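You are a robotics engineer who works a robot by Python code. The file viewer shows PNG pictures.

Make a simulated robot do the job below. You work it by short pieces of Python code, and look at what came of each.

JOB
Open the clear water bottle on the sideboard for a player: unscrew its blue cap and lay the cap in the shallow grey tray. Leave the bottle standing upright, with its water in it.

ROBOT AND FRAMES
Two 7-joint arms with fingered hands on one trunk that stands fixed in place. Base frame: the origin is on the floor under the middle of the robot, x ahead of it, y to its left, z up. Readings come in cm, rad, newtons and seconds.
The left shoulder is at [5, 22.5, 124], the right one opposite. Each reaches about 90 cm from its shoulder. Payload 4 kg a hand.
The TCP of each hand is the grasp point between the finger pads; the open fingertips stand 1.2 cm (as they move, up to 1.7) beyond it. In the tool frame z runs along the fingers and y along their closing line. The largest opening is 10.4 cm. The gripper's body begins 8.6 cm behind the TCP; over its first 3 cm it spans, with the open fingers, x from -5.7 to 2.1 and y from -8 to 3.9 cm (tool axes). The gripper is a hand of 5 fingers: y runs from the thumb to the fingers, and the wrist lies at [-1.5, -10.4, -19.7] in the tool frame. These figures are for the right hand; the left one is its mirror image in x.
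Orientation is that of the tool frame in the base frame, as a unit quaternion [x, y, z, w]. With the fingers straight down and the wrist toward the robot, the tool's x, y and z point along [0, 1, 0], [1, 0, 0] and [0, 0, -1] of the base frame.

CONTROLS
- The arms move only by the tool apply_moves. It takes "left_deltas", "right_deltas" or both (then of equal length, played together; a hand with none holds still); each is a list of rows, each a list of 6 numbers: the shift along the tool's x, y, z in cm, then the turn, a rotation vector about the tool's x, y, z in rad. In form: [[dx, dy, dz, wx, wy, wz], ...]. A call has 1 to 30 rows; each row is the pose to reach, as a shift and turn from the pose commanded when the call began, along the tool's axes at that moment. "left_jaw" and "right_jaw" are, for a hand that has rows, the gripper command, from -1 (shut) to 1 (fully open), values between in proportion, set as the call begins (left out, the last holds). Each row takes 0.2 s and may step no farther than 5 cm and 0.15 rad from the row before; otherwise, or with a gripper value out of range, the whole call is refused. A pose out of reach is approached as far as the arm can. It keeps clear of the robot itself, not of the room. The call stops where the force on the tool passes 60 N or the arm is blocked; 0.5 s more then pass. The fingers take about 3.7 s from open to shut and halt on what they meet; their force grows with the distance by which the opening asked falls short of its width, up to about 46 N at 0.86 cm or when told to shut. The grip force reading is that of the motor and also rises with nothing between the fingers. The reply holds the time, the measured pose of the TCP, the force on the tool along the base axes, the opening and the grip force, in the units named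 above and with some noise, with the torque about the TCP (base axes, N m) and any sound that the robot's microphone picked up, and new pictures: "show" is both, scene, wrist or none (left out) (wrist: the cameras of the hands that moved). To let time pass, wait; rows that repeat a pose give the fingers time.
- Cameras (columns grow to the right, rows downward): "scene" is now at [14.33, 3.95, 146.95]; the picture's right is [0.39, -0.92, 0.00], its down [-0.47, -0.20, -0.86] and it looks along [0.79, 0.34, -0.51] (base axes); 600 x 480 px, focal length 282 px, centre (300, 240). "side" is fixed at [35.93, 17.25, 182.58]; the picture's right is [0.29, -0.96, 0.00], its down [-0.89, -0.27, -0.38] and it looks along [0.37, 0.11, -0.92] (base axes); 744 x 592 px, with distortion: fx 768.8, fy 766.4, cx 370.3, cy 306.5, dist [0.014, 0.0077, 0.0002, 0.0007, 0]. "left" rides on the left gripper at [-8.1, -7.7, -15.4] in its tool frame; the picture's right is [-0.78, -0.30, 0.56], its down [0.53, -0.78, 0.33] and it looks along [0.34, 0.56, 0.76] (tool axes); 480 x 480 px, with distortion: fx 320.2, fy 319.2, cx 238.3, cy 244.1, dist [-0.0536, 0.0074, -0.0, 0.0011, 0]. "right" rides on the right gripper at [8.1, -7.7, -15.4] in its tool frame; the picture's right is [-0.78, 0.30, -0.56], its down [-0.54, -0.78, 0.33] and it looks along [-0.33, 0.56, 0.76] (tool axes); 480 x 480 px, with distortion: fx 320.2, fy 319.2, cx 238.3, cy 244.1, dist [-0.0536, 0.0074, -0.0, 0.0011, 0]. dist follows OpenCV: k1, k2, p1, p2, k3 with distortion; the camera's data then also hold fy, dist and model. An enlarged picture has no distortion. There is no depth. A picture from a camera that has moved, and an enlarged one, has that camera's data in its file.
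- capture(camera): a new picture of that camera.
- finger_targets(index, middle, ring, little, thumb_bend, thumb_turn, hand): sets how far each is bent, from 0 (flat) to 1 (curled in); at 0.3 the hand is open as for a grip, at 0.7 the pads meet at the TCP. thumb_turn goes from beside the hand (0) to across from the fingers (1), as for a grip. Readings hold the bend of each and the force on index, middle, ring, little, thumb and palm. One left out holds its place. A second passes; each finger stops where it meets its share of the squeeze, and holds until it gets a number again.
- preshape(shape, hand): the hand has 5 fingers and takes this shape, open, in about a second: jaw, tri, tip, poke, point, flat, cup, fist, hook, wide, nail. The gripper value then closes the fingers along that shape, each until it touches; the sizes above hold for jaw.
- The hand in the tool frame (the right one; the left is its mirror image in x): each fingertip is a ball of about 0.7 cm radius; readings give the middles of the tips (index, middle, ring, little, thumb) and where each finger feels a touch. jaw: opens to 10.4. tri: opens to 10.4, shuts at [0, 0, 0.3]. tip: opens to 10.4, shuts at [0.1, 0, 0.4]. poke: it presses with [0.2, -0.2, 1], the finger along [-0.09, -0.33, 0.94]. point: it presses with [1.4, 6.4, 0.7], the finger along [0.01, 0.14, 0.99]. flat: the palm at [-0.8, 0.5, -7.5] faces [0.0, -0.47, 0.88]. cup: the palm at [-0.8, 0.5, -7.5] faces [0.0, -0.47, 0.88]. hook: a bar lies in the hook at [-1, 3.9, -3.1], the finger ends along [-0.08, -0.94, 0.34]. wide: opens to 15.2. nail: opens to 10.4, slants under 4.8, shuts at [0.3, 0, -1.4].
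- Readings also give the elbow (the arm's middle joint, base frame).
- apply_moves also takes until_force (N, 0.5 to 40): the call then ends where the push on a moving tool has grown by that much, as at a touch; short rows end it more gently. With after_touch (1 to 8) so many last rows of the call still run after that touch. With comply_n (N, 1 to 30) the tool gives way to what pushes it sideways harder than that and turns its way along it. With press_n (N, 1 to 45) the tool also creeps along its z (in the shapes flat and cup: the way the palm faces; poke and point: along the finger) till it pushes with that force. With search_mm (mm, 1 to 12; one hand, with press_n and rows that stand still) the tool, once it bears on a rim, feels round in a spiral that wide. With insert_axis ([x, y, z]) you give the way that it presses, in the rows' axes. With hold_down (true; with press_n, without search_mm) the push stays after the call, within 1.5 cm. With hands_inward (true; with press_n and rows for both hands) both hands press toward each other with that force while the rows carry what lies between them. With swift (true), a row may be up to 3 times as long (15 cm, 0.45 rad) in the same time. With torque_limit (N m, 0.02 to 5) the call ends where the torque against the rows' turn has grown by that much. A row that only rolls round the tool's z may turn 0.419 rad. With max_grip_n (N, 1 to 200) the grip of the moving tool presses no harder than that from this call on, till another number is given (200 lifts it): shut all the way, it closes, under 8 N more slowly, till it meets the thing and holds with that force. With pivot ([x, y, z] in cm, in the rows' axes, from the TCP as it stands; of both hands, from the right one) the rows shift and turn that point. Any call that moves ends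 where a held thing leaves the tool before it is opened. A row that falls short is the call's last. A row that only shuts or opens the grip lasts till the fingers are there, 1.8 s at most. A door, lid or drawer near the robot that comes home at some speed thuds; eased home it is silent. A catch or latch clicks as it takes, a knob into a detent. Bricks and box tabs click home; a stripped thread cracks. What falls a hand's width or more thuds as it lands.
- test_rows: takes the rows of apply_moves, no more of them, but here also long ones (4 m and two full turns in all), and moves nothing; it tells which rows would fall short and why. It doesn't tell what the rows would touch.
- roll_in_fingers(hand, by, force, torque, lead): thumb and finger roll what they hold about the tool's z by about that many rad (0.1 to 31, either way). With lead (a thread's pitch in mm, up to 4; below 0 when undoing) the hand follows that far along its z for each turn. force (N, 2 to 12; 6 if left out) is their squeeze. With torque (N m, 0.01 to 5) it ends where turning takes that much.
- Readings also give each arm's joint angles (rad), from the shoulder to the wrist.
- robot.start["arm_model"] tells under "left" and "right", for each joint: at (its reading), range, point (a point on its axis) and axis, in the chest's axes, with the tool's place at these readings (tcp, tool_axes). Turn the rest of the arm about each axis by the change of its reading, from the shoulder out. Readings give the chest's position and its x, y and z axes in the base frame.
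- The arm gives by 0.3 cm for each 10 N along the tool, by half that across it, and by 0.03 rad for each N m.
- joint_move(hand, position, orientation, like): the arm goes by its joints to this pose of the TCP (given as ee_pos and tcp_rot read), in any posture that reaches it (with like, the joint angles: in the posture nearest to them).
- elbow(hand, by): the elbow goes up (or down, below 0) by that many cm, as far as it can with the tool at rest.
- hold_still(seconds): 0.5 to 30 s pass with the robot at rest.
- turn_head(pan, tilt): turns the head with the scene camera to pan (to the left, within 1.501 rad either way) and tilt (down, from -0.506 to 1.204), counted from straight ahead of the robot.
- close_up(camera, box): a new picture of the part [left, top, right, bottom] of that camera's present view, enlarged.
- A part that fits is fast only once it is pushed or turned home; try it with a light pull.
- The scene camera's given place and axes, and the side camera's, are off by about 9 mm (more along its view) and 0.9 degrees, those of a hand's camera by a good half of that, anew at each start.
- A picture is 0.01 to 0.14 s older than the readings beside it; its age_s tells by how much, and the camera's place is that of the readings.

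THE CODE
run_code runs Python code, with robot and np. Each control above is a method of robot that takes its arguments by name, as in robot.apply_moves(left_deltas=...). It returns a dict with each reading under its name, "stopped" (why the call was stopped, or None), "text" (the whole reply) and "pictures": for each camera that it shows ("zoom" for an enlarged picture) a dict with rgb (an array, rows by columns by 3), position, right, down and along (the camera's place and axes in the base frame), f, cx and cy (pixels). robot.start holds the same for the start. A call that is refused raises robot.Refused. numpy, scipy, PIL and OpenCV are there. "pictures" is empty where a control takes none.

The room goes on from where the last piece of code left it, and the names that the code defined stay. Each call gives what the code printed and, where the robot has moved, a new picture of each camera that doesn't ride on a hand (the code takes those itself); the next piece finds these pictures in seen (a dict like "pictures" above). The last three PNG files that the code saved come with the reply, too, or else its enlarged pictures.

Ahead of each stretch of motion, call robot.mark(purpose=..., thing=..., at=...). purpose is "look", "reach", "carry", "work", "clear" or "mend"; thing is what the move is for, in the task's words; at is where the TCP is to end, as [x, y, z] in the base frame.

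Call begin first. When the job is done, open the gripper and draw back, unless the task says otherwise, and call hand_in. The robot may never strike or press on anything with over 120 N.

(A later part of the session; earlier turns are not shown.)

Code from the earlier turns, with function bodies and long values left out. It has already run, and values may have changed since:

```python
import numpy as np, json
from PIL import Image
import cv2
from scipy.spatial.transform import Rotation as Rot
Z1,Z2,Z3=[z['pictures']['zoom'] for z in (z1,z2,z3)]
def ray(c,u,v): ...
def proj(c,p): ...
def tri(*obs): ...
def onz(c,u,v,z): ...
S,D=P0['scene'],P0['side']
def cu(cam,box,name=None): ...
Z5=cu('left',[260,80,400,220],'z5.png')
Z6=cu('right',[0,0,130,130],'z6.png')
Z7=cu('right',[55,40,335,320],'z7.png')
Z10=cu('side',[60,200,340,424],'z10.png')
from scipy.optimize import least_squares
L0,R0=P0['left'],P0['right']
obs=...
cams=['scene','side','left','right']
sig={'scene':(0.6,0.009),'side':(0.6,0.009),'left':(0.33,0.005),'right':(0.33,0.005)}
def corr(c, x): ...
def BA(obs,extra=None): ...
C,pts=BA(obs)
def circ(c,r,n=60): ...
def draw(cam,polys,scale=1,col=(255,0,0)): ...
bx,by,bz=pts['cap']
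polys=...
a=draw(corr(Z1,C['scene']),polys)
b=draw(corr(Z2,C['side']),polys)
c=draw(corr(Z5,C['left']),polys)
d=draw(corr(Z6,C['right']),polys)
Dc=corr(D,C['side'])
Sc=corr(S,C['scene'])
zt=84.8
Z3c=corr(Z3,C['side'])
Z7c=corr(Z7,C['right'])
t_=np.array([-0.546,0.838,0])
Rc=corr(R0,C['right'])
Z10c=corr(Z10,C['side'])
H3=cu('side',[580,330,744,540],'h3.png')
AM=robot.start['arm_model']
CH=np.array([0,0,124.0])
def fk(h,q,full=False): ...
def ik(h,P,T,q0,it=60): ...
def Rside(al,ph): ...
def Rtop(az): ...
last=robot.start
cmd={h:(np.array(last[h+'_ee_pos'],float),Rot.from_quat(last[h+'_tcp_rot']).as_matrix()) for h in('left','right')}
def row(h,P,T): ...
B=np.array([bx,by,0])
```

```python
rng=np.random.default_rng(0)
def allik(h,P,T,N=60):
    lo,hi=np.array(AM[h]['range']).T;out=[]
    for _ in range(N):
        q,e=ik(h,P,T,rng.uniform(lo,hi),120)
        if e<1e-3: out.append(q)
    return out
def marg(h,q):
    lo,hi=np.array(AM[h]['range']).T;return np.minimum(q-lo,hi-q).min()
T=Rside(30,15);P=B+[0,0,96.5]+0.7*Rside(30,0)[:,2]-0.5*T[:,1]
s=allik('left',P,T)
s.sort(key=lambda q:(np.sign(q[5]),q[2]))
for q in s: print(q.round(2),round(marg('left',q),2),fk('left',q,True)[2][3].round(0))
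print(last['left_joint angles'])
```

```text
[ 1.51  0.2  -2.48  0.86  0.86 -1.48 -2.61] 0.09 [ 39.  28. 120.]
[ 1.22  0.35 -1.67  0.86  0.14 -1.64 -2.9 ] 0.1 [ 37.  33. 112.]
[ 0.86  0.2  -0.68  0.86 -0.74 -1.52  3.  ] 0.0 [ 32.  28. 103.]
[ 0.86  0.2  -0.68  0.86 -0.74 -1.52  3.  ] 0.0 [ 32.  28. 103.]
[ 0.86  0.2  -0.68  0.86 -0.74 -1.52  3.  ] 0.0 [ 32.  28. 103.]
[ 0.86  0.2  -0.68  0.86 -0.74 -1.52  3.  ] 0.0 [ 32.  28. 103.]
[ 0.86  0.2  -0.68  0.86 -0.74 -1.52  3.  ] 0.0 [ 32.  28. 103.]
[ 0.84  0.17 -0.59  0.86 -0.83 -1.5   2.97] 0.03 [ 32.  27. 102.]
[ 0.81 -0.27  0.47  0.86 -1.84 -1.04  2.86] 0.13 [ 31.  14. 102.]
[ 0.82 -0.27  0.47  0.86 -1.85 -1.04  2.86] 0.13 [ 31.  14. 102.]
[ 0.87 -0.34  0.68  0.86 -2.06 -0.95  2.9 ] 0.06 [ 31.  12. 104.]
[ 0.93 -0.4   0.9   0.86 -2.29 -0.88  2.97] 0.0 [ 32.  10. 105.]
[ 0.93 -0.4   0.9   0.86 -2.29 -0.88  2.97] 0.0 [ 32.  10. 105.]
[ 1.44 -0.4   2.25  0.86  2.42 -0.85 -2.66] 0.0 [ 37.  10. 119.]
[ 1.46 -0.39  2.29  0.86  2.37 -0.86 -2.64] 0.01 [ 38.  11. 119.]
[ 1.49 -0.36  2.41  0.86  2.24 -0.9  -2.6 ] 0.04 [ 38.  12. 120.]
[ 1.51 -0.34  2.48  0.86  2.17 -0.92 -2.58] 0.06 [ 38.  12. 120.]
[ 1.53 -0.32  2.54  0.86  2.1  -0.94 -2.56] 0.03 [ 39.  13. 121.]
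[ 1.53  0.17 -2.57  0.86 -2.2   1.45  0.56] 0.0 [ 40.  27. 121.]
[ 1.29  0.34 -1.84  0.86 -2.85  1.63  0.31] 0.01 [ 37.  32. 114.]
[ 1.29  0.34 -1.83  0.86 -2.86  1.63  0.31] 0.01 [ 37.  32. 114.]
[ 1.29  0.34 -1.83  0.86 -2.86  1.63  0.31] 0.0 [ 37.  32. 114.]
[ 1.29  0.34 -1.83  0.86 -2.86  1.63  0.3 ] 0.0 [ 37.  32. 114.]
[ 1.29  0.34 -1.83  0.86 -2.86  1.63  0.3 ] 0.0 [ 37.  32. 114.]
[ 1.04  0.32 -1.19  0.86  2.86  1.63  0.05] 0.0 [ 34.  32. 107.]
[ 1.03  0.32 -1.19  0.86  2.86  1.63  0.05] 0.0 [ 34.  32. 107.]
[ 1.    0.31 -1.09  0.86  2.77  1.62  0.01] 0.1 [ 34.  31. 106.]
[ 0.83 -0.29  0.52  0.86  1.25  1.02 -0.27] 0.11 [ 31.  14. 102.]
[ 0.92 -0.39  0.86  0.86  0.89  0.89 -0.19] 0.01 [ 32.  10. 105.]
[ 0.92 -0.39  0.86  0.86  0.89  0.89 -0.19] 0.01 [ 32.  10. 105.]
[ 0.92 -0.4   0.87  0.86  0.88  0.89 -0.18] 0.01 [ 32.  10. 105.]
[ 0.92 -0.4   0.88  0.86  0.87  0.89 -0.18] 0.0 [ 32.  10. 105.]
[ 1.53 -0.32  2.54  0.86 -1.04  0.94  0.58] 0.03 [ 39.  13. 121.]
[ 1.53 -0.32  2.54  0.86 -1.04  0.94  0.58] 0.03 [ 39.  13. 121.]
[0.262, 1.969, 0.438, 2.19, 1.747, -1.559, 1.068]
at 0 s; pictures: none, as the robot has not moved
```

```python
from scipy.optimize import minimize
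def best(h,P,T,q0):
    q,e=ik(h,P,T,q0,200)
    lo,hi=np.array(AM[h]['range']).T
    def con(x):
        p,R=fk(h,x[:7]);return np.r_[(P-p)/30,Rot.from_matrix(T@R.T).as_rotvec()]
    r=minimize(lambda x:-x[7],np.r_[q,0],method='SLSQP',constraints=[{'type':'eq','fun':con},{'type':'ineq','fun':lambda x:np.r_[x[:7]-lo-x[7],hi-x[:7]-x[7]]}])
    return r.x[:7],r.x[7],np.linalg.norm(con(r.x))
qs=[0.8,0,0,0.9,-1.4,-1.25,2.8]
print('thumb up')
for pos,als in (([75,37,96.5],(20,33)),([55,27,96.5],(-20,0,20,33))):
  for al in als:
    for ph in (0,10,20):
        q,m,e=best('left',np.array(pos),Rside(al,ph),qs)
        print(pos,al,ph,q.round(2),round(m,2),round(e,3),fk('left',q,True)[2][3].round(0))
def Rdown(al,ph): return Rside(al,ph)@np.diag([-1,-1,1.])
print('thumb down')
for pos,als in (([75,37,93.5],(50,65,80)),([55,27,93.5],(10,30,50,65))):
  for al in als:
    for ph in (25,):
        q,e=ik('left',np.array(pos),Rdown(al,ph),last['left_joint angles'],200)
        r=robot.test_rows(left_deltas=[row('left',np.array(pos),Rdown(al,ph))])
        print(pos,al,ph,q.round(2),round(marg('left',q),2),round(e,3),fk('left',q,True)[2][3].round(0),r['text'].split('\n')[0])
print('right top')
for pos in ([55,27,106],[52,24,106],[50,20,106]):
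  for az in (-40,-20,0,20,50,80,100,120,140,160):
    q,e=ik('right',np.array(pos),Rtop(az),last['right_joint angles'],200)
    print(pos,az,q.round(2),round(marg('right',q),2),round(e,3),fk('right',q,True)[2][3].round(0))
```

```text
thumb up
[75, 37, 96.5] 20 0 [ 0.62 -0.02 -0.03  0.96 -1.57 -1.03  3.13] -0.13 0.0 [27. 22. 97.]
[75, 37, 96.5] 20 10 [ 0.64 -0.15  0.21  1.06 -1.57 -0.93  2.81] 0.19 0.0 [27. 18. 97.]
[75, 37, 96.5] 20 20 [ 0.66  0.01 -0.08  1.11 -1.12 -1.18  2.59] 0.41 0.0 [28. 23. 98.]
[75, 37, 96.5] 33 0 [ 0.82 -0.05 -0.1   0.61 -1.57 -1.32  3.29] -0.28 0.0 [ 32.  21. 102.]
[75, 37, 96.5] 33 10 [ 0.8  -0.12  0.08  0.76 -1.57 -1.25  3.01] -0.01 0.0 [ 31.  19. 101.]
[75, 37, 96.5] 33 20 [ 0.82 -0.17  0.21  0.83 -1.52 -1.25  2.77] 0.24 0.0 [ 32.  17. 102.]
[55, 27, 96.5] -20 0 [-0.19  0.08 -0.01  2.   -0.92 -0.41  2.52] 0.48 0.0 [ 0. 25. 89.]
[55, 27, 96.5] -20 10 [-0.16  0.2  -0.09  2.08 -0.65 -0.67  2.26] 0.43 0.0 [ 1. 29. 90.]
[55, 27, 96.5] -20 20 [-0.11  0.18 -0.07  2.14 -0.46 -0.87  1.96] 0.37 0.0 [ 3. 29. 90.]
[55, 27, 96.5] 0 0 [-0.13 -0.17 -0.05  1.92 -1.45 -0.67  2.77] 0.23 0.0 [ 3. 16. 90.]
[55, 27, 96.5] 0 10 [-0.06  0.08 -0.24  2.   -1.1  -1.03  2.52] 0.48 0.0 [ 5. 25. 89.]
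[55, 27, 96.5] 0 20 [-0.02  0.05 -0.22  2.06 -0.94 -1.16  2.25] 0.45 0.0 [ 6. 24. 89.]
[55, 27, 96.5] 20 0 [ 0.05 -0.09 -0.27  1.74 -1.57 -1.26  2.9 ] 0.11 0.0 [ 9. 19. 89.]
[55, 27, 96.5] 20 10 [ 0.08 -0.05 -0.31  1.82 -1.38 -1.37  2.66] 0.35 0.0 [10. 20. 89.]
[55, 27, 96.5] 20 20 [ 0.16  0.03 -0.38  1.87 -1.17 -1.57  2.47] 0.43 0.0 [12. 23. 90.]
[55, 27, 96.5] 33 0 [ 0.2  -0.07 -0.36  1.57 -1.57 -1.59  2.93] 0.07 0.0 [14. 19. 90.]
[55, 27, 96.5] 33 10 [ 0.2  -0.13 -0.31  1.65 -1.49 -1.58  2.73] 0.27 0.0 [14. 17. 90.]
[55, 27, 96.5] 33 20 [ 0.25 -0.1  -0.34  1.71 -1.33 -1.7   2.54] 0.3 0.0 [15. 18. 91.]
thumb down
[75, 37, 93.5] 50 25 [-1.15  2.57  0.38  1.46 -0.03 -0.74  1.33] 0.0 0.385 [ 33.  41. 134.] left hand would fall short: row 1 (row 1: joint 1, 2 at its end (1 is at the shoulder); short by 7.2 cm and 0.209 rad; another posture of the arm reaches the last pose)
[75, 37, 93.5] 65 25 [-1.15  2.57  0.48  1.44  0.31 -0.91  1.15] 0.0 0.494 [ 33.  41. 135.] left hand would fall short: row 1 (row 1: joint 1, 2 at its end (1 is at the shoulder); short by 9.9 cm and 0.244 rad; another posture of the arm reaches the last pose)
[75, 37, 93.5] 80 25 [-1.15  2.57  0.55  1.38  0.57 -1.08  1.07] 0.0 0.624 [ 33.  41. 135.] left hand would fall short: row 1 (row 1: joint 1, 2 at its end (1 is at the shoulder); short by 12.8 cm and 0.297 rad; another posture of the arm reaches the last pose)
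[55, 27, 93.5] 10 25 [-1.13  2.39  0.14  2.03 -0.98 -0.9   1.5 ] 0.02 0.0 [ 29.  46. 133.] left hand would fall short: row 1 (row 1: joint 4 at its end (1 is at the shoulder); short by 24.5 cm and 1.204 rad; another posture of the arm reaches the last pose)
[55, 27, 93.5] 30 25 [-1.15  2.57  0.2   2.13 -0.42 -1.18  1.37] 0.0 0.05 [ 33.  41. 134.] left hand would fall short: row 1 (row 1: joint 1, 2 at its end (1 is at the shoulder); short by 0.8 cm and 0.035 rad; another posture of the arm reaches the last pose)
[55, 27, 93.5] 50 25 [-1.15  2.57  0.41  2.14  0.02 -1.37  1.26] 0.0 0.204 [ 33.  41. 134.] left hand would fall short: row 1 (row 1: joint 1, 2 at its end (1 is at the shoulder); short by 4.3 cm and 0.157 rad; another posture of the arm reaches the last pose)
[55, 27, 93.5] 65 25 [-1.15  2.57  0.54  2.09  0.31 -1.51  1.26] 0.0 0.322 [ 33.  41. 135.] left hand would fall short: row 1 (row 1: joint 1, 2 at its end (1 is at the shoulder); short by 6.8 cm and 0.227 rad; another posture of the arm reaches the last pose)
right top
[55, 27, 106] -40 [ 1.56 -0.4  -1.47  0.75  0.9  -1.86  1.95] 0.0 0.441 [ 36.  -7. 124.]
[55, 27, 106] -20 [ 1.57 -0.4  -1.5   0.86  0.89 -1.69  1.68] 0.0 0.265 [ 36.  -7. 124.]
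[55, 27, 106] 0 [ 1.61 -0.4  -1.57  0.97  0.98 -1.46  1.41] 0.0 0.025 [ 36.  -7. 125.]
[55, 27, 106] 20 [ 1.51 -0.31 -1.44  1.08  0.89 -1.35  1.07] 0.09 0.0 [ 38. -10. 122.]
[55, 27, 106] 50 [ 1.46 -0.23 -1.35  1.09  1.09 -1.15  0.45] 0.18 0.0 [ 39. -13. 121.]
[55, 27, 106] 80 [ 1.45 -0.26 -1.26  0.89  1.45 -1.13 -0.32] 0.14 0.0 [ 38. -12. 120.]
[55, 27, 106] 100 [ 1.51 -0.37 -1.29  0.58  1.77 -1.25 -0.88] 0.03 0.0 [ 37.  -8. 123.]
[55, 27, 106] 120 [ 1.6  -0.4  -1.57  0.38  2.21 -1.37 -1.32] 0.0 0.123 [ 36.  -7. 125.]
[55, 27, 106] 140 [ 1.63 -0.4  -1.7   0.32  2.37 -1.52 -1.64] 0.0 0.251 [ 36.  -7. 126.]
[55, 27, 106] 160 [ 1.64 -0.4  -1.74  0.32  2.36 -1.67 -1.91] 0.0 0.37 [ 36.  -7. 126.]
[52, 24, 106] -40 [ 1.66 -0.4  -1.64  0.93  1.14 -1.82  2.04] 0.0 0.21 [ 36.  -7. 127.]
[52, 24, 106] -20 [ 1.62 -0.4  -1.57  1.06  0.99 -1.72  1.77] 0.0 0.027 [ 36.  -7. 125.]
[52, 24, 106] 0 [ 1.52 -0.3  -1.46  1.22  0.84 -1.62  1.47] 0.1 0.0 [ 38. -10. 123.]
[52, 24, 106] 20 [ 1.49 -0.2  -1.43  1.32  0.87 -1.44  1.16] 0.2 0.0 [ 39. -14. 122.]
[52, 24, 106] 50 [ 1.44 -0.11 -1.36  1.33  1.05 -1.2   0.57] 0.29 0.0 [ 39. -17. 120.]
[52, 24, 106] 80 [ 1.41 -0.12 -1.28  1.17  1.4  -1.15 -0.17] 0.28 0.0 [ 39. -16. 119.]
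[52, 24, 106] 100 [ 1.41 -0.19 -1.22  0.96  1.62 -1.27 -0.67] 0.21 0.0 [ 39. -14. 119.]
[52, 24, 106] 120 [ 1.47 -0.33 -1.22  0.64  1.8  -1.45 -1.16] 0.07 0.0 [ 37.  -9. 122.]
[52, 24, 106] 140 [ 1.6  -0.4  -1.57  0.4   2.24 -1.58 -1.59] 0.0 0.098 [ 36.  -7. 125.]
[52, 24, 106] 160 [ 1.64 -0.4  -1.73  0.36  2.37 -1.72 -1.9 ] 0.0 0.239 [ 36.  -7. 126.]
[50, 20, 106] -40 [ 1.62 -0.39 -1.57  1.1   1.07 -1.93  2.09] 0.01 0.0 [ 37.  -7. 125.]
[50, 20, 106] -20 [ 1.54 -0.28 -1.49  1.3   0.89 -1.85  1.81] 0.12 0.0 [ 38. -11. 123.]
[50, 20, 106] 0 [ 1.51 -0.18 -1.46  1.45  0.84 -1.69  1.54] 0.22 0.0 [ 39. -14. 122.]
[50, 20, 106] 20 [ 1.48 -0.08 -1.43  1.53  0.86 -1.5   1.23] 0.32 0.0 [ 40. -18. 121.]
[50, 20, 106] 50 [ 1.42  0.01 -1.35  1.53  1.04 -1.25  0.64] 0.42 0.0 [ 40. -21. 119.]
[50, 20, 106] 80 [ 1.39  0.01 -1.28  1.38  1.39 -1.17 -0.09] 0.42 0.0 [ 40. -21. 118.]
[50, 20, 106] 100 [ 1.38 -0.05 -1.23  1.21  1.6  -1.27 -0.57] 0.36 0.0 [ 39. -19. 118.]
[50, 20, 106] 120 [ 1.4  -0.15 -1.2   0.98  1.75 -1.45 -1.01] 0.25 0.0 [ 39. -15. 119.]
[50, 20, 106] 140 [ 1.47 -0.29 -1.22  0.68  1.85 -1.66 -1.43] 0.11 0.0 [ 38. -11. 121.]
[50, 20, 106] 160 [ 1.6  -0.4  -1.57  0.42  2.21 -1.8  -1.87] 0.0 0.062 [ 36.  -7. 125.]
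at 0 s; pictures: scene, side
```

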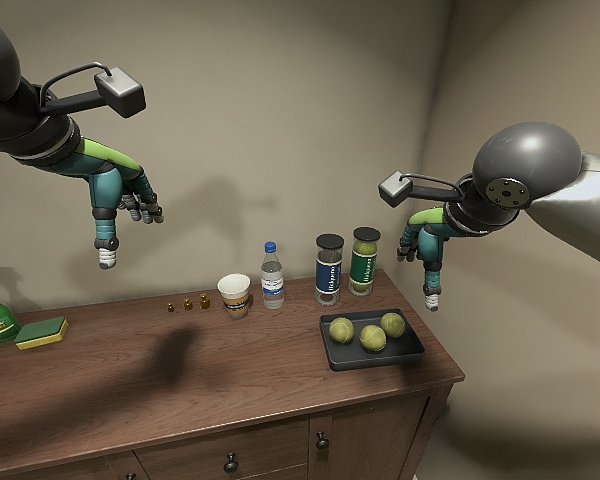

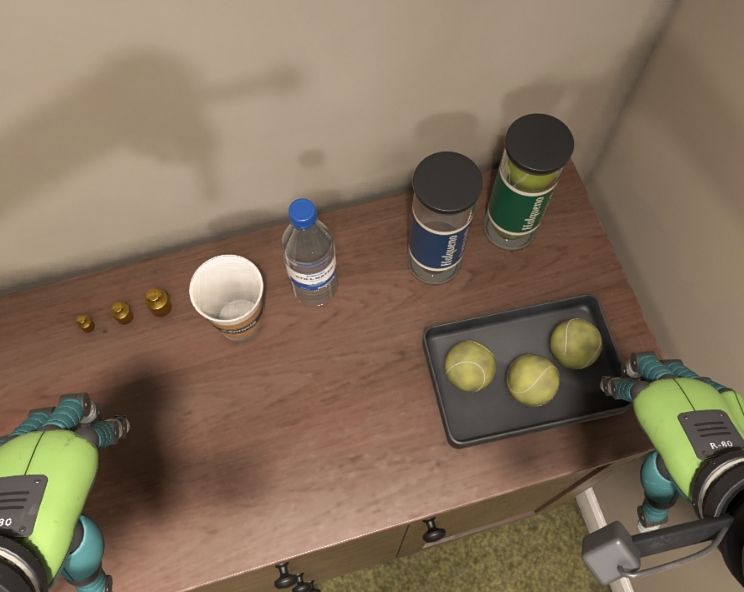

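```python
H3c=corr(H3,C['side']);pr,Tr=cmd['right']
for nm,uv,z in [('idx tip',(313,155),0.3),('idx PIP out',(355,137),-3.4),('mid PIP out',(420,61),-3.7),('ring PIP out',(500,82),-3.9),('little PIP out',(590,132),-4.8),('thumb tip',(425,548),0.2)]:
    print(nm,(Tr.T@(onz(H3c,*uv,pr[2]-z)-pr)).round(2))
for al,ph in [(33,20),(36,20),(36,23),(39,23)]:
    T=Rside(al,ph);hz=Rside(al,0)[:,2]
    G=B+[0,0,96.6]+0.6*hz-0.4*T[:,1]
    for back,up in((0,0),(6,1),(12,3)):
        q,m,e=best('left',G-back*hz+[0,0,up],T,qs);J=fk('left',q,True)[2]
        print(al,ph,back,q.round(2),round(m,2),round(e,3),J[3].round(0),J[5].round(0))
al,ph=36,22
TG=Rside(al,ph);hz=Rside(al,0)[:,2]
G=B+[0,0,96.6]+0.6*hz-0.4*TG[:,1]
PRE=G-11*hz+[0,0,3.5]-0.6*TG[:,1]
qpre,m,e=best('left',PRE,TG,qs);print(PRE,qpre,m)
q0=np.array(last['left_joint angles'])
for s_ in np.linspace(0,1,11):
    p,R,J,A=fk('left',q0+(qpre-q0)*s_,True)
    a=cmd['left'][0];d=(PRE-a)/np.linalg.norm(PRE-a);dev=np.linalg.norm((p-a)-((p-a)@d)*d)
    print(round(s_,1),p.round(0),'dev',round(dev,1),'wrist',J[5].round(0),'elbow',J[3].round(0),'cam',(p+R@[-8.1,-7.7,-15.4]).round(0),'z',R[:,2].round(2))
```

```text
idx tip [1.47 6.15 0.3 ]
idx PIP out [ 1.44  5.61 -3.4 ]
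mid PIP out [-0.77  7.59 -3.69]
ring PIP out [-2.82  6.72 -3.89]
little PIP out [-4.58  4.81 -4.79]
thumb tip [ 0.67 -5.37  0.19]
33 20 0 [ 0.83 -0.17  0.22  0.82 -1.53 -1.24  2.77] 0.23 0.0 [ 32.  17. 102.] [ 65.  18. 102.]
33 20 6 [ 0.65 -0.06 -0.15  1.15 -1.22 -1.49  2.66] 0.34 0.0 [28. 20. 97.] [ 60.  15. 103.]
33 20 12 [ 0.54 -0.04 -0.27  1.41 -1.19 -1.65  2.57] 0.36 0.0 [25. 20. 95.] [ 55.  11. 105.]
36 20 0 [ 0.88 -0.17  0.24  0.73 -1.57 -1.29  2.83] 0.17 0.0 [ 33.  17. 103.] [ 66.  17. 102.]
36 20 6 [ 0.69 -0.1  -0.11  1.07 -1.28 -1.51  2.7 ] 0.3 0.0 [29. 19. 98.] [ 61.  14. 103.]
36 20 12 [ 0.58 -0.08 -0.26  1.33 -1.23 -1.68  2.6 ] 0.33 0.0 [26. 19. 96.] [ 56.  10. 105.]
36 23 0 [ 0.89 -0.17  0.23  0.74 -1.51 -1.31  2.77] 0.24 0.0 [ 33.  17. 104.] [ 66.  18. 103.]
36 23 6 [ 0.71 -0.06 -0.17  1.08 -1.18 -1.57  2.66] 0.34 0.0 [29. 20. 99.] [ 61.  14. 104.]
36 23 12 [ 0.59 -0.09 -0.24  1.34 -1.21 -1.69  2.55] 0.31 0.0 [26. 19. 96.] [ 56.  11. 106.]
39 23 0 [ 0.95 -0.17  0.28  0.63 -1.57 -1.35  2.83] 0.17 0.0 [ 34.  17. 105.] [ 67.  17. 103.]
39 23 6 [ 0.75 -0.1  -0.12  1.   -1.24 -1.59  2.7 ] 0.3 0.0 [ 30.  19. 100.] [ 63.  13. 104.]
39 23 12 [ 0.63 -0.12 -0.22  1.26 -1.25 -1.72  2.59] 0.28 0.0 [27. 18. 97.] [ 58.  10. 106.]
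[ 66.62673663  30.18946681 100.1       ] [ 0.62406075 -0.08117868 -0.2475802   1.29166258 -1.20452577 -1.68687868
  2.57808871] 0.3202513225820129
0.0 [ 37.  36. 129.] dev 0.0 wrist [ 26.  34. 149.] elbow [  3.  54. 138.] cam [ 33.  26. 145.] z [ 0.  0. -1.]
0.1 [ 42.  43. 129.] dev 8.2 wrist [ 29.  40. 147.] elbow [  5.  57. 132.] cam [ 37.  34. 145.] z [ 0.22 -0.11 -0.97]
0.2 [ 47.  50. 127.] dev 15.7 wrist [ 31.  45. 143.] elbow [  7.  58. 125.] cam [ 42.  41. 144.] z [ 0.4  -0.15 -0.9 ]
0.3 [ 50.  56. 123.] dev 22.0 wrist [ 35.  49. 138.] elbow [  9.  57. 118.] cam [ 45.  48. 140.] z [ 0.54 -0.13 -0.83]
0.4 [ 53.  60. 117.] dev 26.4 wrist [ 39.  51. 131.] elbow [ 12.  55. 112.] cam [ 49.  53. 134.] z [ 0.63 -0.06 -0.78]
0.5 [ 56.  61. 110.] dev 28.6 wrist [ 43.  50. 125.] elbow [ 16.  51. 106.] cam [ 53.  54. 128.] z [ 0.67  0.04 -0.74]
0.6 [ 58.  60. 104.] dev 28.1 wrist [ 48.  46. 118.] elbow [ 19.  46. 102.] cam [ 56.  52. 121.] z [ 0.67  0.15 -0.72]
0.7 [61. 55. 99.] dev 25.0 wrist [ 52.  40. 113.] elbow [22. 40. 99.] cam [ 59.  47. 116.] z [ 0.66  0.27 -0.7 ]
0.8 [63. 49. 97.] dev 19.2 wrist [ 55.  32. 109.] elbow [24. 34. 97.] cam [ 61.  39. 113.] z [ 0.66  0.39 -0.64]
0.9 [65. 40. 97.] dev 10.7 wrist [ 57.  22. 106.] elbow [26. 26. 96.] cam [ 63.  29. 112.] z [ 0.69  0.48 -0.54]
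1.0 [ 67.  30. 100.] dev 0.0 wrist [ 58.  11. 106.] elbow [27. 19. 97.] cam [ 62.  17. 113.] z [ 0.75  0.55 -0.37]
at 0 s; pictures: none, as the robot has not moved
```

```python
from scipy.spatial.transform import Slerp
def sl(Ta,Tb,s): return Ta@Rot.from_rotvec(s*Rot.from_matrix(Ta.T@Tb).as_rotvec()).as_matrix()
pa,Ta=cmd['left']
r=robot.test_rows(left_deltas=[row('left',PRE,TG)]);print({k:v for k,v in r.items() if k!='pictures'})
for via in ([40,34,112],[45,33,108],[45,40,108],[42,25,108],[52,33,113]):
    for nm,Tv in (('same',Ta),('half',sl(Ta,TG,.5)),('s-20',Rside(-20,35)),('s-50',Rside(-50,45)),('pitch',Ta@Rot.from_rotvec([-0.6,0,0]).as_matrix()),('pitchback',Ta@Rot.from_rotvec([0.4,0,0]).as_matrix())):
        r=robot.test_rows(left_deltas=[row('left',via,Tv),row('left',PRE,TG),row('left',G,TG)])
        print(via,nm,r['text'].split('\n')[0][:200])
```

```text
{'stopped': None, 'text': 'left hand would fall short: row 1 (row 1: joint 1, 7 at its end (1 is at the shoulder); short by 15.1 cm and 0.75 rad; another posture of the arm reaches the last pose)\nleft fingertips at the last pose, as now bent (base frame): [[63.7, 35.2, 100.5], [63.2, 34.9, 98.9], [62.3, 34.4, 97.4], [60.6, 32.8, 96.8], [70.3, 25.5, 100.0]]', 'left hand would fall short': 'row 1 (row 1: joint 1, 7 at its end (1 is at the shoulder); short by 15.1 cm and 0.75 rad; another posture of the arm reaches the last pose)', 'left fingertips at the last pose, as now bent (base frame)': [[63.7, 35.2, 100.5], [63.2, 34.9, 98.9], [62.3, 34.4, 97.4], [60.6, 32.8, 96.8], [70.3, 25.5, 100.0]]}
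[40, 34, 112] same left hand would fall short: row 2, 3 (row 2: joint 1, 7 at its end (1 is at the shoulder); short by 12.7 cm and 0.89 rad; another posture of the arm reaches the last pose)
[40, 34, 112] half left hand would fall short: row 1, 2, 3 (row 1: joint 4 at its end (1 is at the shoulder); short by 9.9 cm and 0.576 rad; another posture of the arm reaches the last pose)
[40, 34, 112] s-20 left hand would fall short: row 1, 2 (row 1: joint 4 at its end (1 is at the shoulder); short by 9.6 cm and 0.681 rad; another posture of the arm reaches the last pose)
[40, 34, 112] s-50 left hand would fall short: row 1, 2 (row 1: joint 4 at its end (1 is at the shoulder); short by 3.0 cm and 0.14 rad; another posture of the arm reaches the last pose)
[40, 34, 112] pitch left hand would fall short: row 1, 2, 3 (row 1: joint 4 at its end (1 is at the shoulder); short by 10.0 cm and 0.332 rad; another posture of the arm reaches the last pose)
[40, 34, 112] pitchback left hand would fall short: row 2, 3 (row 2: joint 1, 7 at its end (1 is at the shoulder); short by 11.3 cm and 0.873 rad; another posture of the arm reaches the last pose)
[45, 33, 108] same left hand would fall short: row 2, 3 (row 2: joint 1, 7 at its end (1 is at the shoulder); short by 10.5 cm and 0.942 rad; another posture of the arm reaches the last pose)
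[45, 33, 108] half left hand would fall short: row 1, 2, 3 (row 1: joint 4 at its end (1 is at the shoulder); short by 11.8 cm and 0.524 rad; another posture of the arm reaches the last pose)
[45, 33, 108] s-20 left hand would fall short: row 1, 2 (row 1: joint 4 at its end (1 is at the shoulder); short by 11.6 cm and 0.628 rad; another posture of the arm reaches the last pose)
[45, 33, 108] s-50 every row is in reach
[45, 33, 108] pitch left hand would fall short: row 1, 2, 3 (row 1: joint 4 at its end (1 is at the shoulder); short by 12.3 cm and 0.332 rad; another posture of the arm reaches the last pose)
[45, 33, 108] pitchback left hand would fall short: row 2, 3 (row 2: joint 1, 7 at its end (1 is at the shoulder); short by 9.2 cm and 0.908 rad; another posture of the arm reaches the last pose)
[45, 40, 108] same left hand would fall short: row 2, 3 (row 2: joint 1, 7 at its end (1 is at the shoulder); short by 10.8 cm and 0.89 rad; another posture of the arm reaches the last pose)
[45, 40, 108] half left hand would fall short: row 1, 2, 3 (row 1: joint 4 at its end (1 is at the shoulder); short by 9.4 cm and 0.419 rad; another posture of the arm reaches the last pose)
[45, 40, 108] s-20 left hand would fall short: row 1 (row 1: joint 4 at its end (1 is at the shoulder); short by 6.8 cm and 0.367 rad; another posture of the arm reaches the last pose)
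[45, 40, 108] s-50 every row is in reach
[45, 40, 108] pitch left hand would fall short: row 1, 2 (row 1: joint 4 at its end (1 is at the shoulder); short by 9.8 cm and 0.262 rad; another posture of the arm reaches the last pose)
[45, 40, 108] pitchback left hand would fall short: row 2, 3 (row 2: joint 1, 7 at its end (1 is at the shoulder); short by 9.5 cm and 0.873 rad; another posture of the arm reaches the last pose)
[42, 25, 108] same left hand would fall short: row 2, 3 (row 2: joint 1, 7 at its end (1 is at the shoulder); short by 12.8 cm and 1.012 rad; another posture of the arm reaches the last pose)
[42, 25, 108] half left hand would fall short: row 1, 2, 3 (row 1: joint 4 at its end (1 is at the shoulder); short by 15.1 cm and 0.646 rad; another posture of the arm reaches the last pose)
[42, 25, 108] s-20 left hand would fall short: row 1, 2, 3 (row 1: joint 4 at its end (1 is at the shoulder); short by 15.1 cm and 0.768 rad; another posture of the arm reaches the last pose)
[42, 25, 108] s-50 left hand would fall short: row 1, 2, 3 (row 1: joint 4 at its end (1 is at the shoulder); short by 10.9 cm and 0.367 rad; another posture of the arm reaches the last pose)
[42, 25, 108] pitch left hand would fall short: row 1, 2, 3 (row 1: joint 4 at its end (1 is at the shoulder); short by 15.4 cm and 0.384 rad; another posture of the arm reaches the last pose)
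[42, 25, 108] pitchback left hand would fall short: row 2, 3 (row 2: joint 1, 7 at its end (1 is at the shoulder); short by 11.2 cm and 0.96 rad; another posture of the arm reaches the last pose)
[52, 33, 113] same left hand would fall short: row 2, 3 (row 2: joint 1, 7 at its end (1 is at the shoulder); short by 8.3 cm and 0.855 rad; another posture of the arm reaches the last pose)
[52, 33, 113] half left hand would fall short: row 2, 3 (row 2: joint 1, 7 at its end (1 is at the shoulder); short by 14.7 cm and 0.768 rad; another posture of the arm reaches the last pose)
[52, 33, 113] s-20 left hand would fall short: row 2, 3 (row 2: joint 1, 7 at its end (1 is at the shoulder); short by 17.0 cm and 0.89 rad; another posture of the arm reaches the last pose)
[52, 33, 113] s-50 left hand would fall short: row 2, 3 (row 2: joint 1, 7 at its end (1 is at the shoulder); short by 11.9 cm and 0.942 rad; another posture of the arm reaches the last pose)
[52, 33, 113] pitch left hand would fall short: row 2, 3 (row 2: joint 1, 7 at its end (1 is at the shoulder); short by 10.4 cm and 0.977 rad; another posture of the arm reaches the last pose)
[52, 33, 113] pitchback left hand would fall short: row 2, 3 (row 2: joint 1, 7 at its end (1 is at the shoulder); short by 7.3 cm and 0.855 rad; another posture of the arm reaches the last pose)
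at 0 s; pictures: scene, side
```

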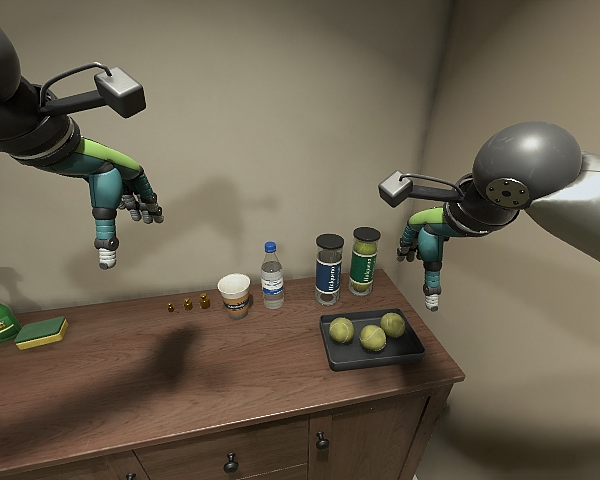

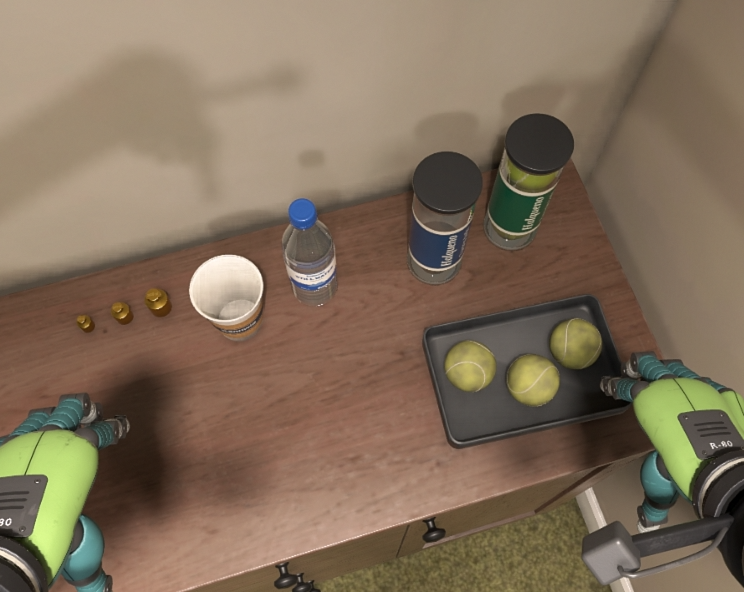

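```python
from math import comb
def bez(cp,s):
    cp=np.array(cp,float);n=len(cp)-1
    return sum(comb(n,i)*s**i*(1-s)**(n-i)*cp[i] for i in range(n+1))
al0=np.degrees(np.arctan2(Ta[1,1],Ta[0,1]))-90
W=np.array([52.5,22.5,96.6]);TW=Rside(0,22)
def tst(h,poses):
    return robot.test_rows(**{h+'_deltas':[row(h,p,T) for p,T in poses]})['text'].split('\n')[0][:220]
tail=[(G,TG),(G+[0,0,2.5],TG),(G-9*hz+[0,0,2.5],TG),(W+[0,0,2.5],TW),(W,TW),(W+[0,0,2.5],TW),(G-9*hz+[0,0,2.5],TG),(G,TG),(PRE,TG)]
def mk(c1,c2):
    cp=[np.r_[pa,al0,90],c1,c2,np.r_[PRE,36,22]]
    def f(s):
        v=bez(cp,s);return v[:3],Rside(v[3],v[4])
    return f
for c1,c2 in [([42,38,105,-68,50],[52,34,102,-40,25]),([42,40,108,-68,45],[54,36,103,-35,22]),([44,38,110,-65,45],[56,33,103,-30,22]),([40,38,105,-68,60],[52,32,101,-45,22]),([45,36,112,-60,45],[56,31,104,-20,22]),([42,36,104,-68,55],[54,28,101,-30,22])]:
    f=mk(c1,c2);ps=[f(s) for s in np.linspace(0,1,21)]
    Lp=sum(np.linalg.norm(a[0]-b[0]) for a,b in zip(ps,ps[1:]));La=sum(Rot.from_matrix(a[1].T@b[1]).magnitude() for a,b in zip(ps,ps[1:]))
    print(c1,c2,round(Lp,1),round(La,2),tst('left',ps[1:]+tail))
print(np.linalg.norm(PRE-pa),Rot.from_matrix(Ta.T@TG).magnitude())
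```

```text
[42, 38, 105, -68, 50] [52, 34, 102, -40, 25] 46.6 2.44 every row is in reach
[42, 40, 108, -68, 45] [54, 36, 103, -35, 22] 45.9 2.46 every row is in reach
[44, 38, 110, -65, 45] [56, 33, 103, -30, 22] 44.2 2.43 every row is in reach
[40, 38, 105, -68, 60] [52, 32, 101, -45, 22] 47.3 2.43 every row is in reach
[45, 36, 112, -60, 45] [56, 31, 104, -20, 22] 43.4 2.38 every row is in reach
[42, 36, 104, -68, 55] [54, 28, 101, -30, 22] 46.7 2.4 every row is in reach
42.19493295195852 2.072201060377988
at 0 s; pictures: scene, side
```

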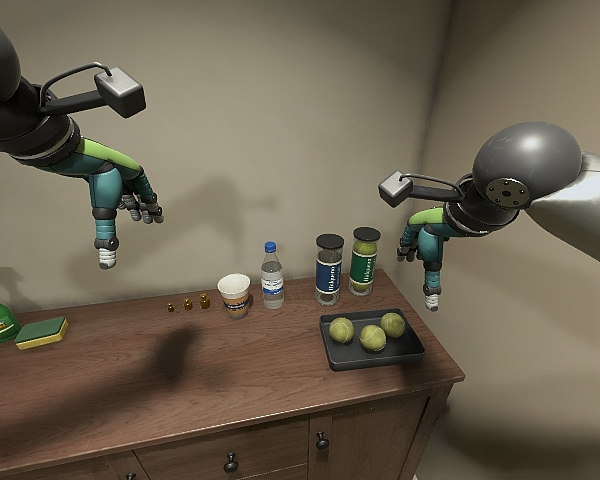

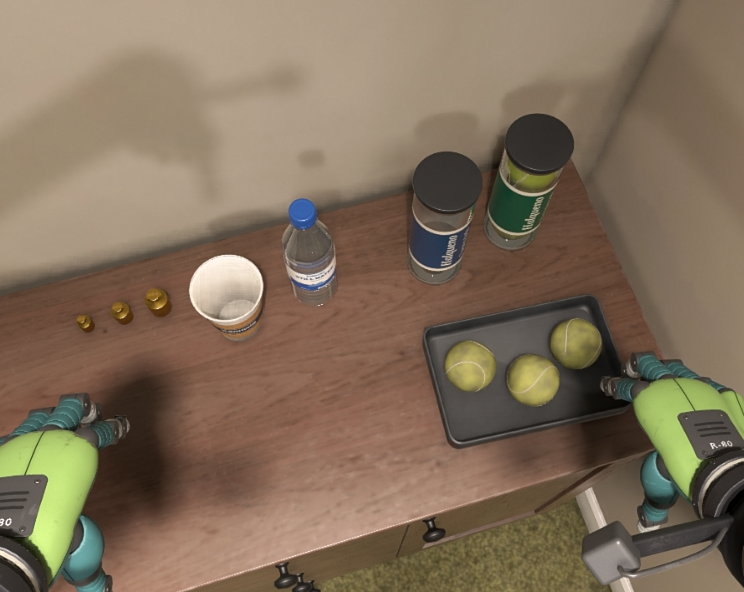

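```python
def sample(f,n=None,dp=3.5,da=0.125,ease=0.5):
    ss=np.linspace(0,1,201);ps=[f(s) for s in ss]
    c=np.r_[0,np.cumsum([max(np.linalg.norm(a[0]-b[0])/dp,Rot.from_matrix(a[1].T@b[1]).magnitude()/da,1e-9) for a,b in zip(ps,ps[1:])])]
    if n is None: n=int(np.ceil(c[-1]))+2
    w=np.ones(n)
    if n>=4: w[0]=w[-1]=0.4;w[1]=w[-2]=0.8
    u=np.cumsum(w)/w.sum()
    return [f(float(np.interp(x*c[-1],c,ss))) for x in u]
def brief(r,hs=('left','right')):
    print('t',r['time'],'stopped',r['stopped'])
    for h in hs:
        print(h,{k[len(h)+1:]:v for k,v in r.items() if k.startswith(h+'_')})
    print({k:v for k,v in r.items() if not k.startswith(('left_','right_')) and k not in('text','pictures','time','stopped','chest position','chest axes','head pan, tilt')})
def go(left=None,right=None,**kw):
    global last
    a={}
    for h,ps in(('left',left),('right',right)):
        if ps is not None:a[h+'_deltas']=[row(h,p,T) for p,T in ps]
    last=robot.apply_moves(**a,**kw)
    for h,ps in(('left',left),('right',right)):
        if ps is not None:
            if last['stopped'] is None and not any(k in kw for k in('comply_n','press_n')): cmd[h]=(np.array(ps[-1][0],float),ps[-1][1])
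            else: cmd[h]=meas(h)
    brief(last,[h for h,ps in(('left',left),('right',right)) if ps is not None])
    return last
def meas(h): return np.array(last[h+'_ee_pos'],float),Rot.from_quat(last[h+'_tcp_rot']).as_matrix()
f=mk([44,38,110,-65,45],[56,32,103,-28,22])
ps=sample(f)
print(len(ps),tst('left',ps+[(G,TG),(W,TW)]))
if tst('left',ps+[(G,TG),(W,TW)]).startswith('every'):
    robot.mark(purpose='reach',thing='clear water bottle',at=[float(v) for v in G])
    r=go(left=ps,left_jaw=0.7,show='wrist')
    L1=r['pictures']['left'];Image.fromarray(cv2.resize(L1['rgb'],None,fx=2,fy=2,interpolation=cv2.INTER_CUBIC)).save('l1.png')
    print(PRE,Rot.from_matrix(TG).as_quat())
```

```text
22 every row is in reach
t 4.9 stopped None
left {'ee_pos': [66.64, 30.25, 100.06], 'tcp_rot': [-0.253, 0.788, 0.173, 0.533], 'contact_force': [-0.4, 0.0, 0.3], 'torque': [-0.02, 0.02, -0.03], 'gripper_width': 8.74, 'grasp_force': 0.1, 'shape': 'jaw', 'bend': [0.36, 0.36, 0.36, 0.36, 0.37, 0.98], 'finger forces': [0.1, 0.1, 0.0, 0.1, 0.0, 0.1], 'fingertips': [[-0.6, 5.1, 0.43], [1.13, 5.06, 0.41], [2.72, 5.23, 0.06], [4.27, 5.25, -1.67], [-0.02, -5.22, 0.31]], 'joint angles': [0.648, 0.0, -0.365, 1.29, -1.089, -1.763, 2.616], 'elbow': [27.76, 21.6, 97.18]}
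{"left joints allow a turn about the tool's z of": [6.283, -0.698]}
[ 66.62673663  30.18946681 100.1       ] [-0.2561867   0.78846159  0.17280011  0.53182405]
at 5 s; pictures: scene, side, l1.png
```

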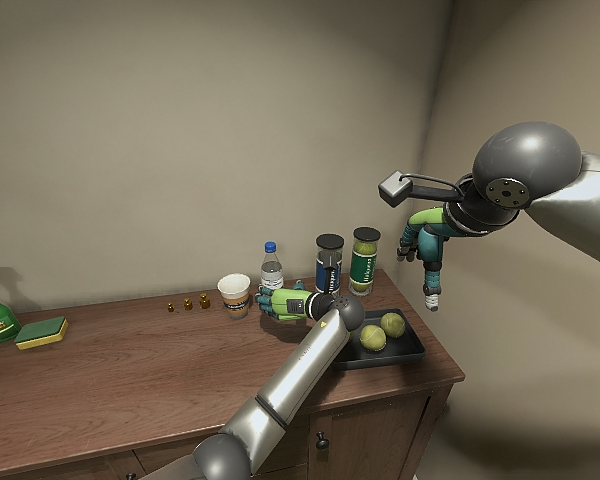

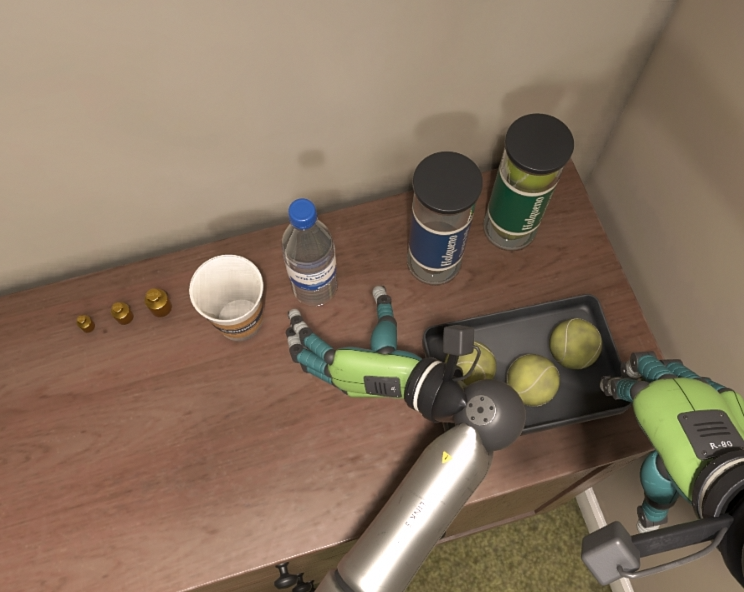

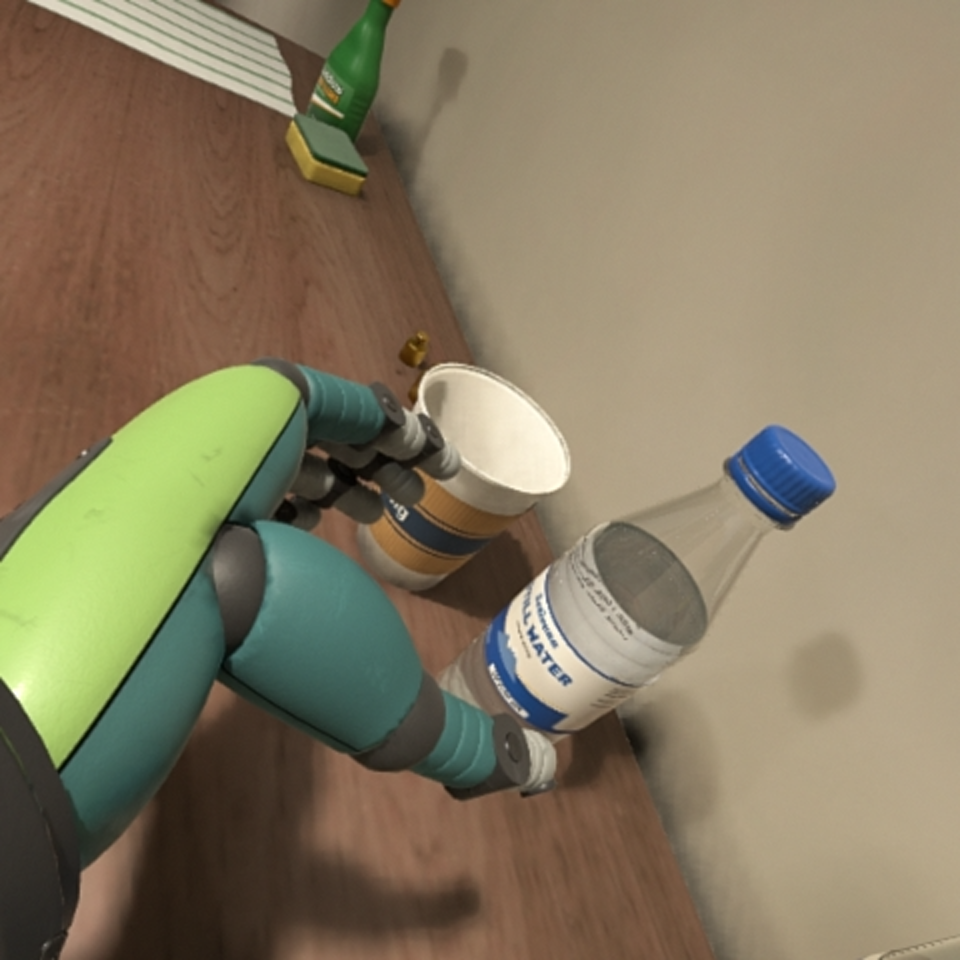

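```python
def tipsw(h):
    p,T=meas(h);return p+np.array(last[h+'_fingertips'])@T.T
Y1=cu('left',[200,170,440,410]);Y2=cu('side',[260,240,420,368]);Y3=cu('scene',[235,255,335,335])
tl=tipsw('left')
pl=polys+[circ(pts['cup'],4.55),pts['cap'][None],pts['W'][None]]+[t[None] for t in tl]
Image.fromarray(draw(corr(Y1,C['left']),pl,2)).save('y1.png')
Image.fromarray(draw(corr(Y2,C['side']),[t[None] for t in tl],1)).save('y2.png')
Image.fromarray(draw(corr(Y3,C['scene']),[t[None] for t in tl],1)).save('y3.png')
print(proj(corr(Y2,C['side']),tl),proj(corr(Y1,C['left']),np.vstack([tl,pts['cap'],pts['W'],pts['cup']]))*2)
```

```text
[[174.79996164 346.83194852]
 [189.13447528 392.2244232 ]
 [197.40491328 444.27798633]
 [223.89775933 530.62936369]
 [566.58894086 244.06621833]] [[  94.67654481  237.89493705]
 [  21.24199318  291.55276658]
 [ -57.73120785  324.07115605]
 [-188.24066461  338.23220377]
 [ 267.75698013  855.0502268 ]
 [ 791.02520445  266.94962243]
 [ 262.18412124  589.64746263]
 [ 189.68490777  191.33859958]]
at 5 s; pictures: y1.png, y2.png, y3.png
```

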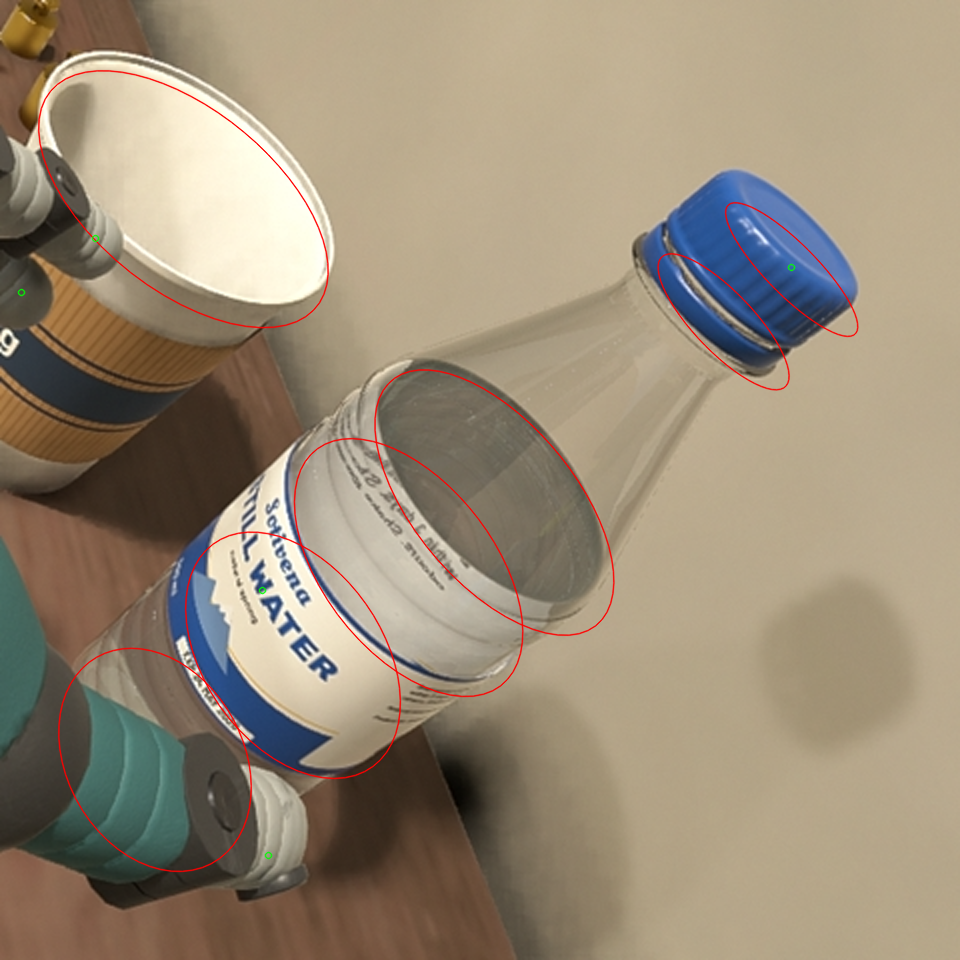

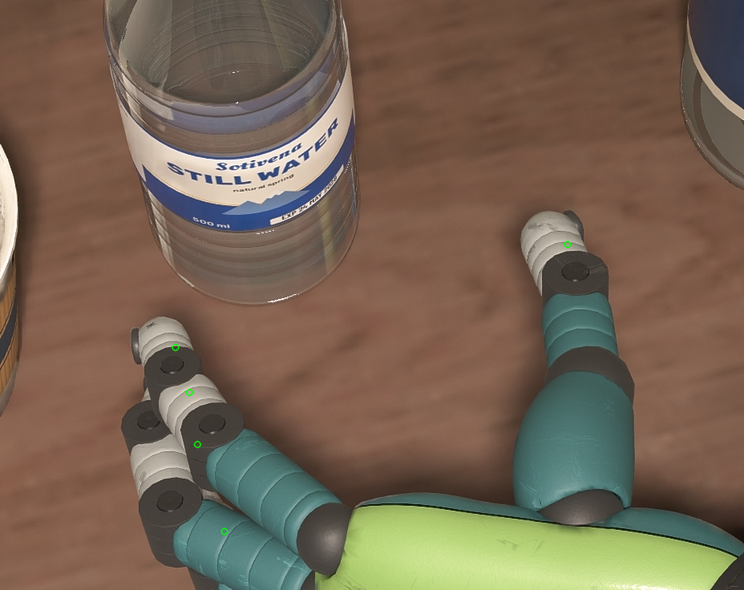

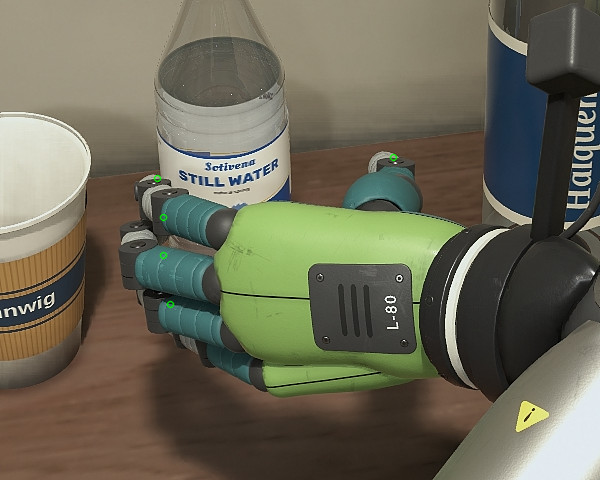

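```python
obs['cap'].append(('left',Y1,795/2,233/2))
obs['W'].append(('left',Y1,262/2,578/2))
obs['cup'].append(('left',Y1,183/2,166/2))
known=[('side',Y2,tl[0],162,341),('side',Y2,tl[4],550,238),('left',Y1,tl[0],85/2,240/2),('left',Y1,tl[1],15/2,292/2),('left',Y1,tl[4],260/2,838/2),('scene',Y3,tl[4],383,166),('scene',Y3,tl[0],150,187)]
def BA(obs,known):
    names=list(obs)
    x0=np.concatenate([np.zeros(24)]+[tri(*[(c,u,v) for _,c,u,v in obs[n]])[0] for n in names])
    def res(x):
        r=[]
        for i,k in enumerate(cams):
            r+=list(x[6*i:6*i+3]/sig[k][0]/np.array([1,1,1.5]))+list(x[6*i+3:6*i+6]/sig[k][1])
        for j,n in enumerate(names):
            p=x[24+3*j:27+3*j]
            for k,c,u,v in obs[n]:
                i=cams.index(k)
                r+=list((proj(corr(c,x[6*i:6*i+6]),p)[0]-[u,v])/(1.0+c['f']/2500)/(2.5 if n=='cup' else 1))
        for k,c,p,u,v in known:
            i=cams.index(k)
            r+=list((proj(corr(c,x[6*i:6*i+6]),p)[0]-[u,v])/(1+0.08*c['f']/np.linalg.norm(p-c['position'])))
        return np.array(r)
    s=least_squares(res,x0)
    cov=np.linalg.inv(s.jac.T@s.jac); sd=np.sqrt(np.diag(cov))
    C={k:s.x[6*i:6*i+6] for i,k in enumerate(cams)}
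    pts={n:s.x[24+3*j:27+3*j] for j,n in enumerate(names)}
    print('cost',s.cost,len(s.fun)-len(x0))
    for k in C: print(k,C[k].round(3))
    for j,n in enumerate(names): print(n,pts[n].round(2),sd[24+3*j:27+3*j].round(2))
    return C,pts
C,pts=BA(obs,known)
bx,by,bz=pts['cap']
def bottle(x,y,top): return [circ([x,y,top],1.4),circ([x,y,top-1.3],1.57),circ([x,y,top-21.2],3.1),circ([x,y,top-14.8],3.2),circ([x,y,top-10.3],3.2),circ([x,y,top-8.6],3.2)]
polys=bottle(bx,by,bz)
pl=polys+[circ(pts['cup'],4.55),pts['cap'][None],pts['W'][None]]+[t[None] for t in tl]
Image.fromarray(draw(corr(Y1,C['left']),pl,2)).save('y1.png')
Image.fromarray(draw(corr(Z10,C['side']),pl,1)).save('y2.png')
Image.fromarray(draw(corr(Z1,C['scene']),pl,1)).save('y3.png')
```

```text
cost 20.736363944351005 52
scene [ 0.88  -0.539  0.288  0.008  0.008  0.007]
side [-0.113  0.481 -0.679 -0.004  0.003 -0.002]
left [ 0.205  0.346 -0.599  0.004  0.006 -0.003]
right [ 0.268 -0.105 -0.27   0.002  0.001  0.005]
cap [ 73.84  36.45 107.52] [0.08 0.1  0.11]
blue [ 82.03  21.76 107.75] [0.2  0.1  0.19]
green [ 90.52  12.92 107.34] [0.29 0.13 0.26]
cup [65.99 44.35 97.16] [0.15 0.2  0.23]
b1 [67.69 13.31 89.56] [0.22 0.11 0.39]
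b2 [68.13  5.23 89.72] [0.26 0.13 0.45]
b3 [74.56  1.01 89.58] [0.32 0.16 0.49]
w1 [65.22 55.78 89.54] [0.38 0.42 0.88]
w2 [62.44 59.85 88.79] [0.39 0.5  0.97]
w3 [59.73 64.19 87.78] [0.39 0.6  1.06]
W [71.4  34.8  95.58] [0.09 0.1  0.15]
corner [106.93   7.75  84.95] [3.18 0.27 2.42]
at 5 s; pictures: y1.png, y2.png, y3.png
```

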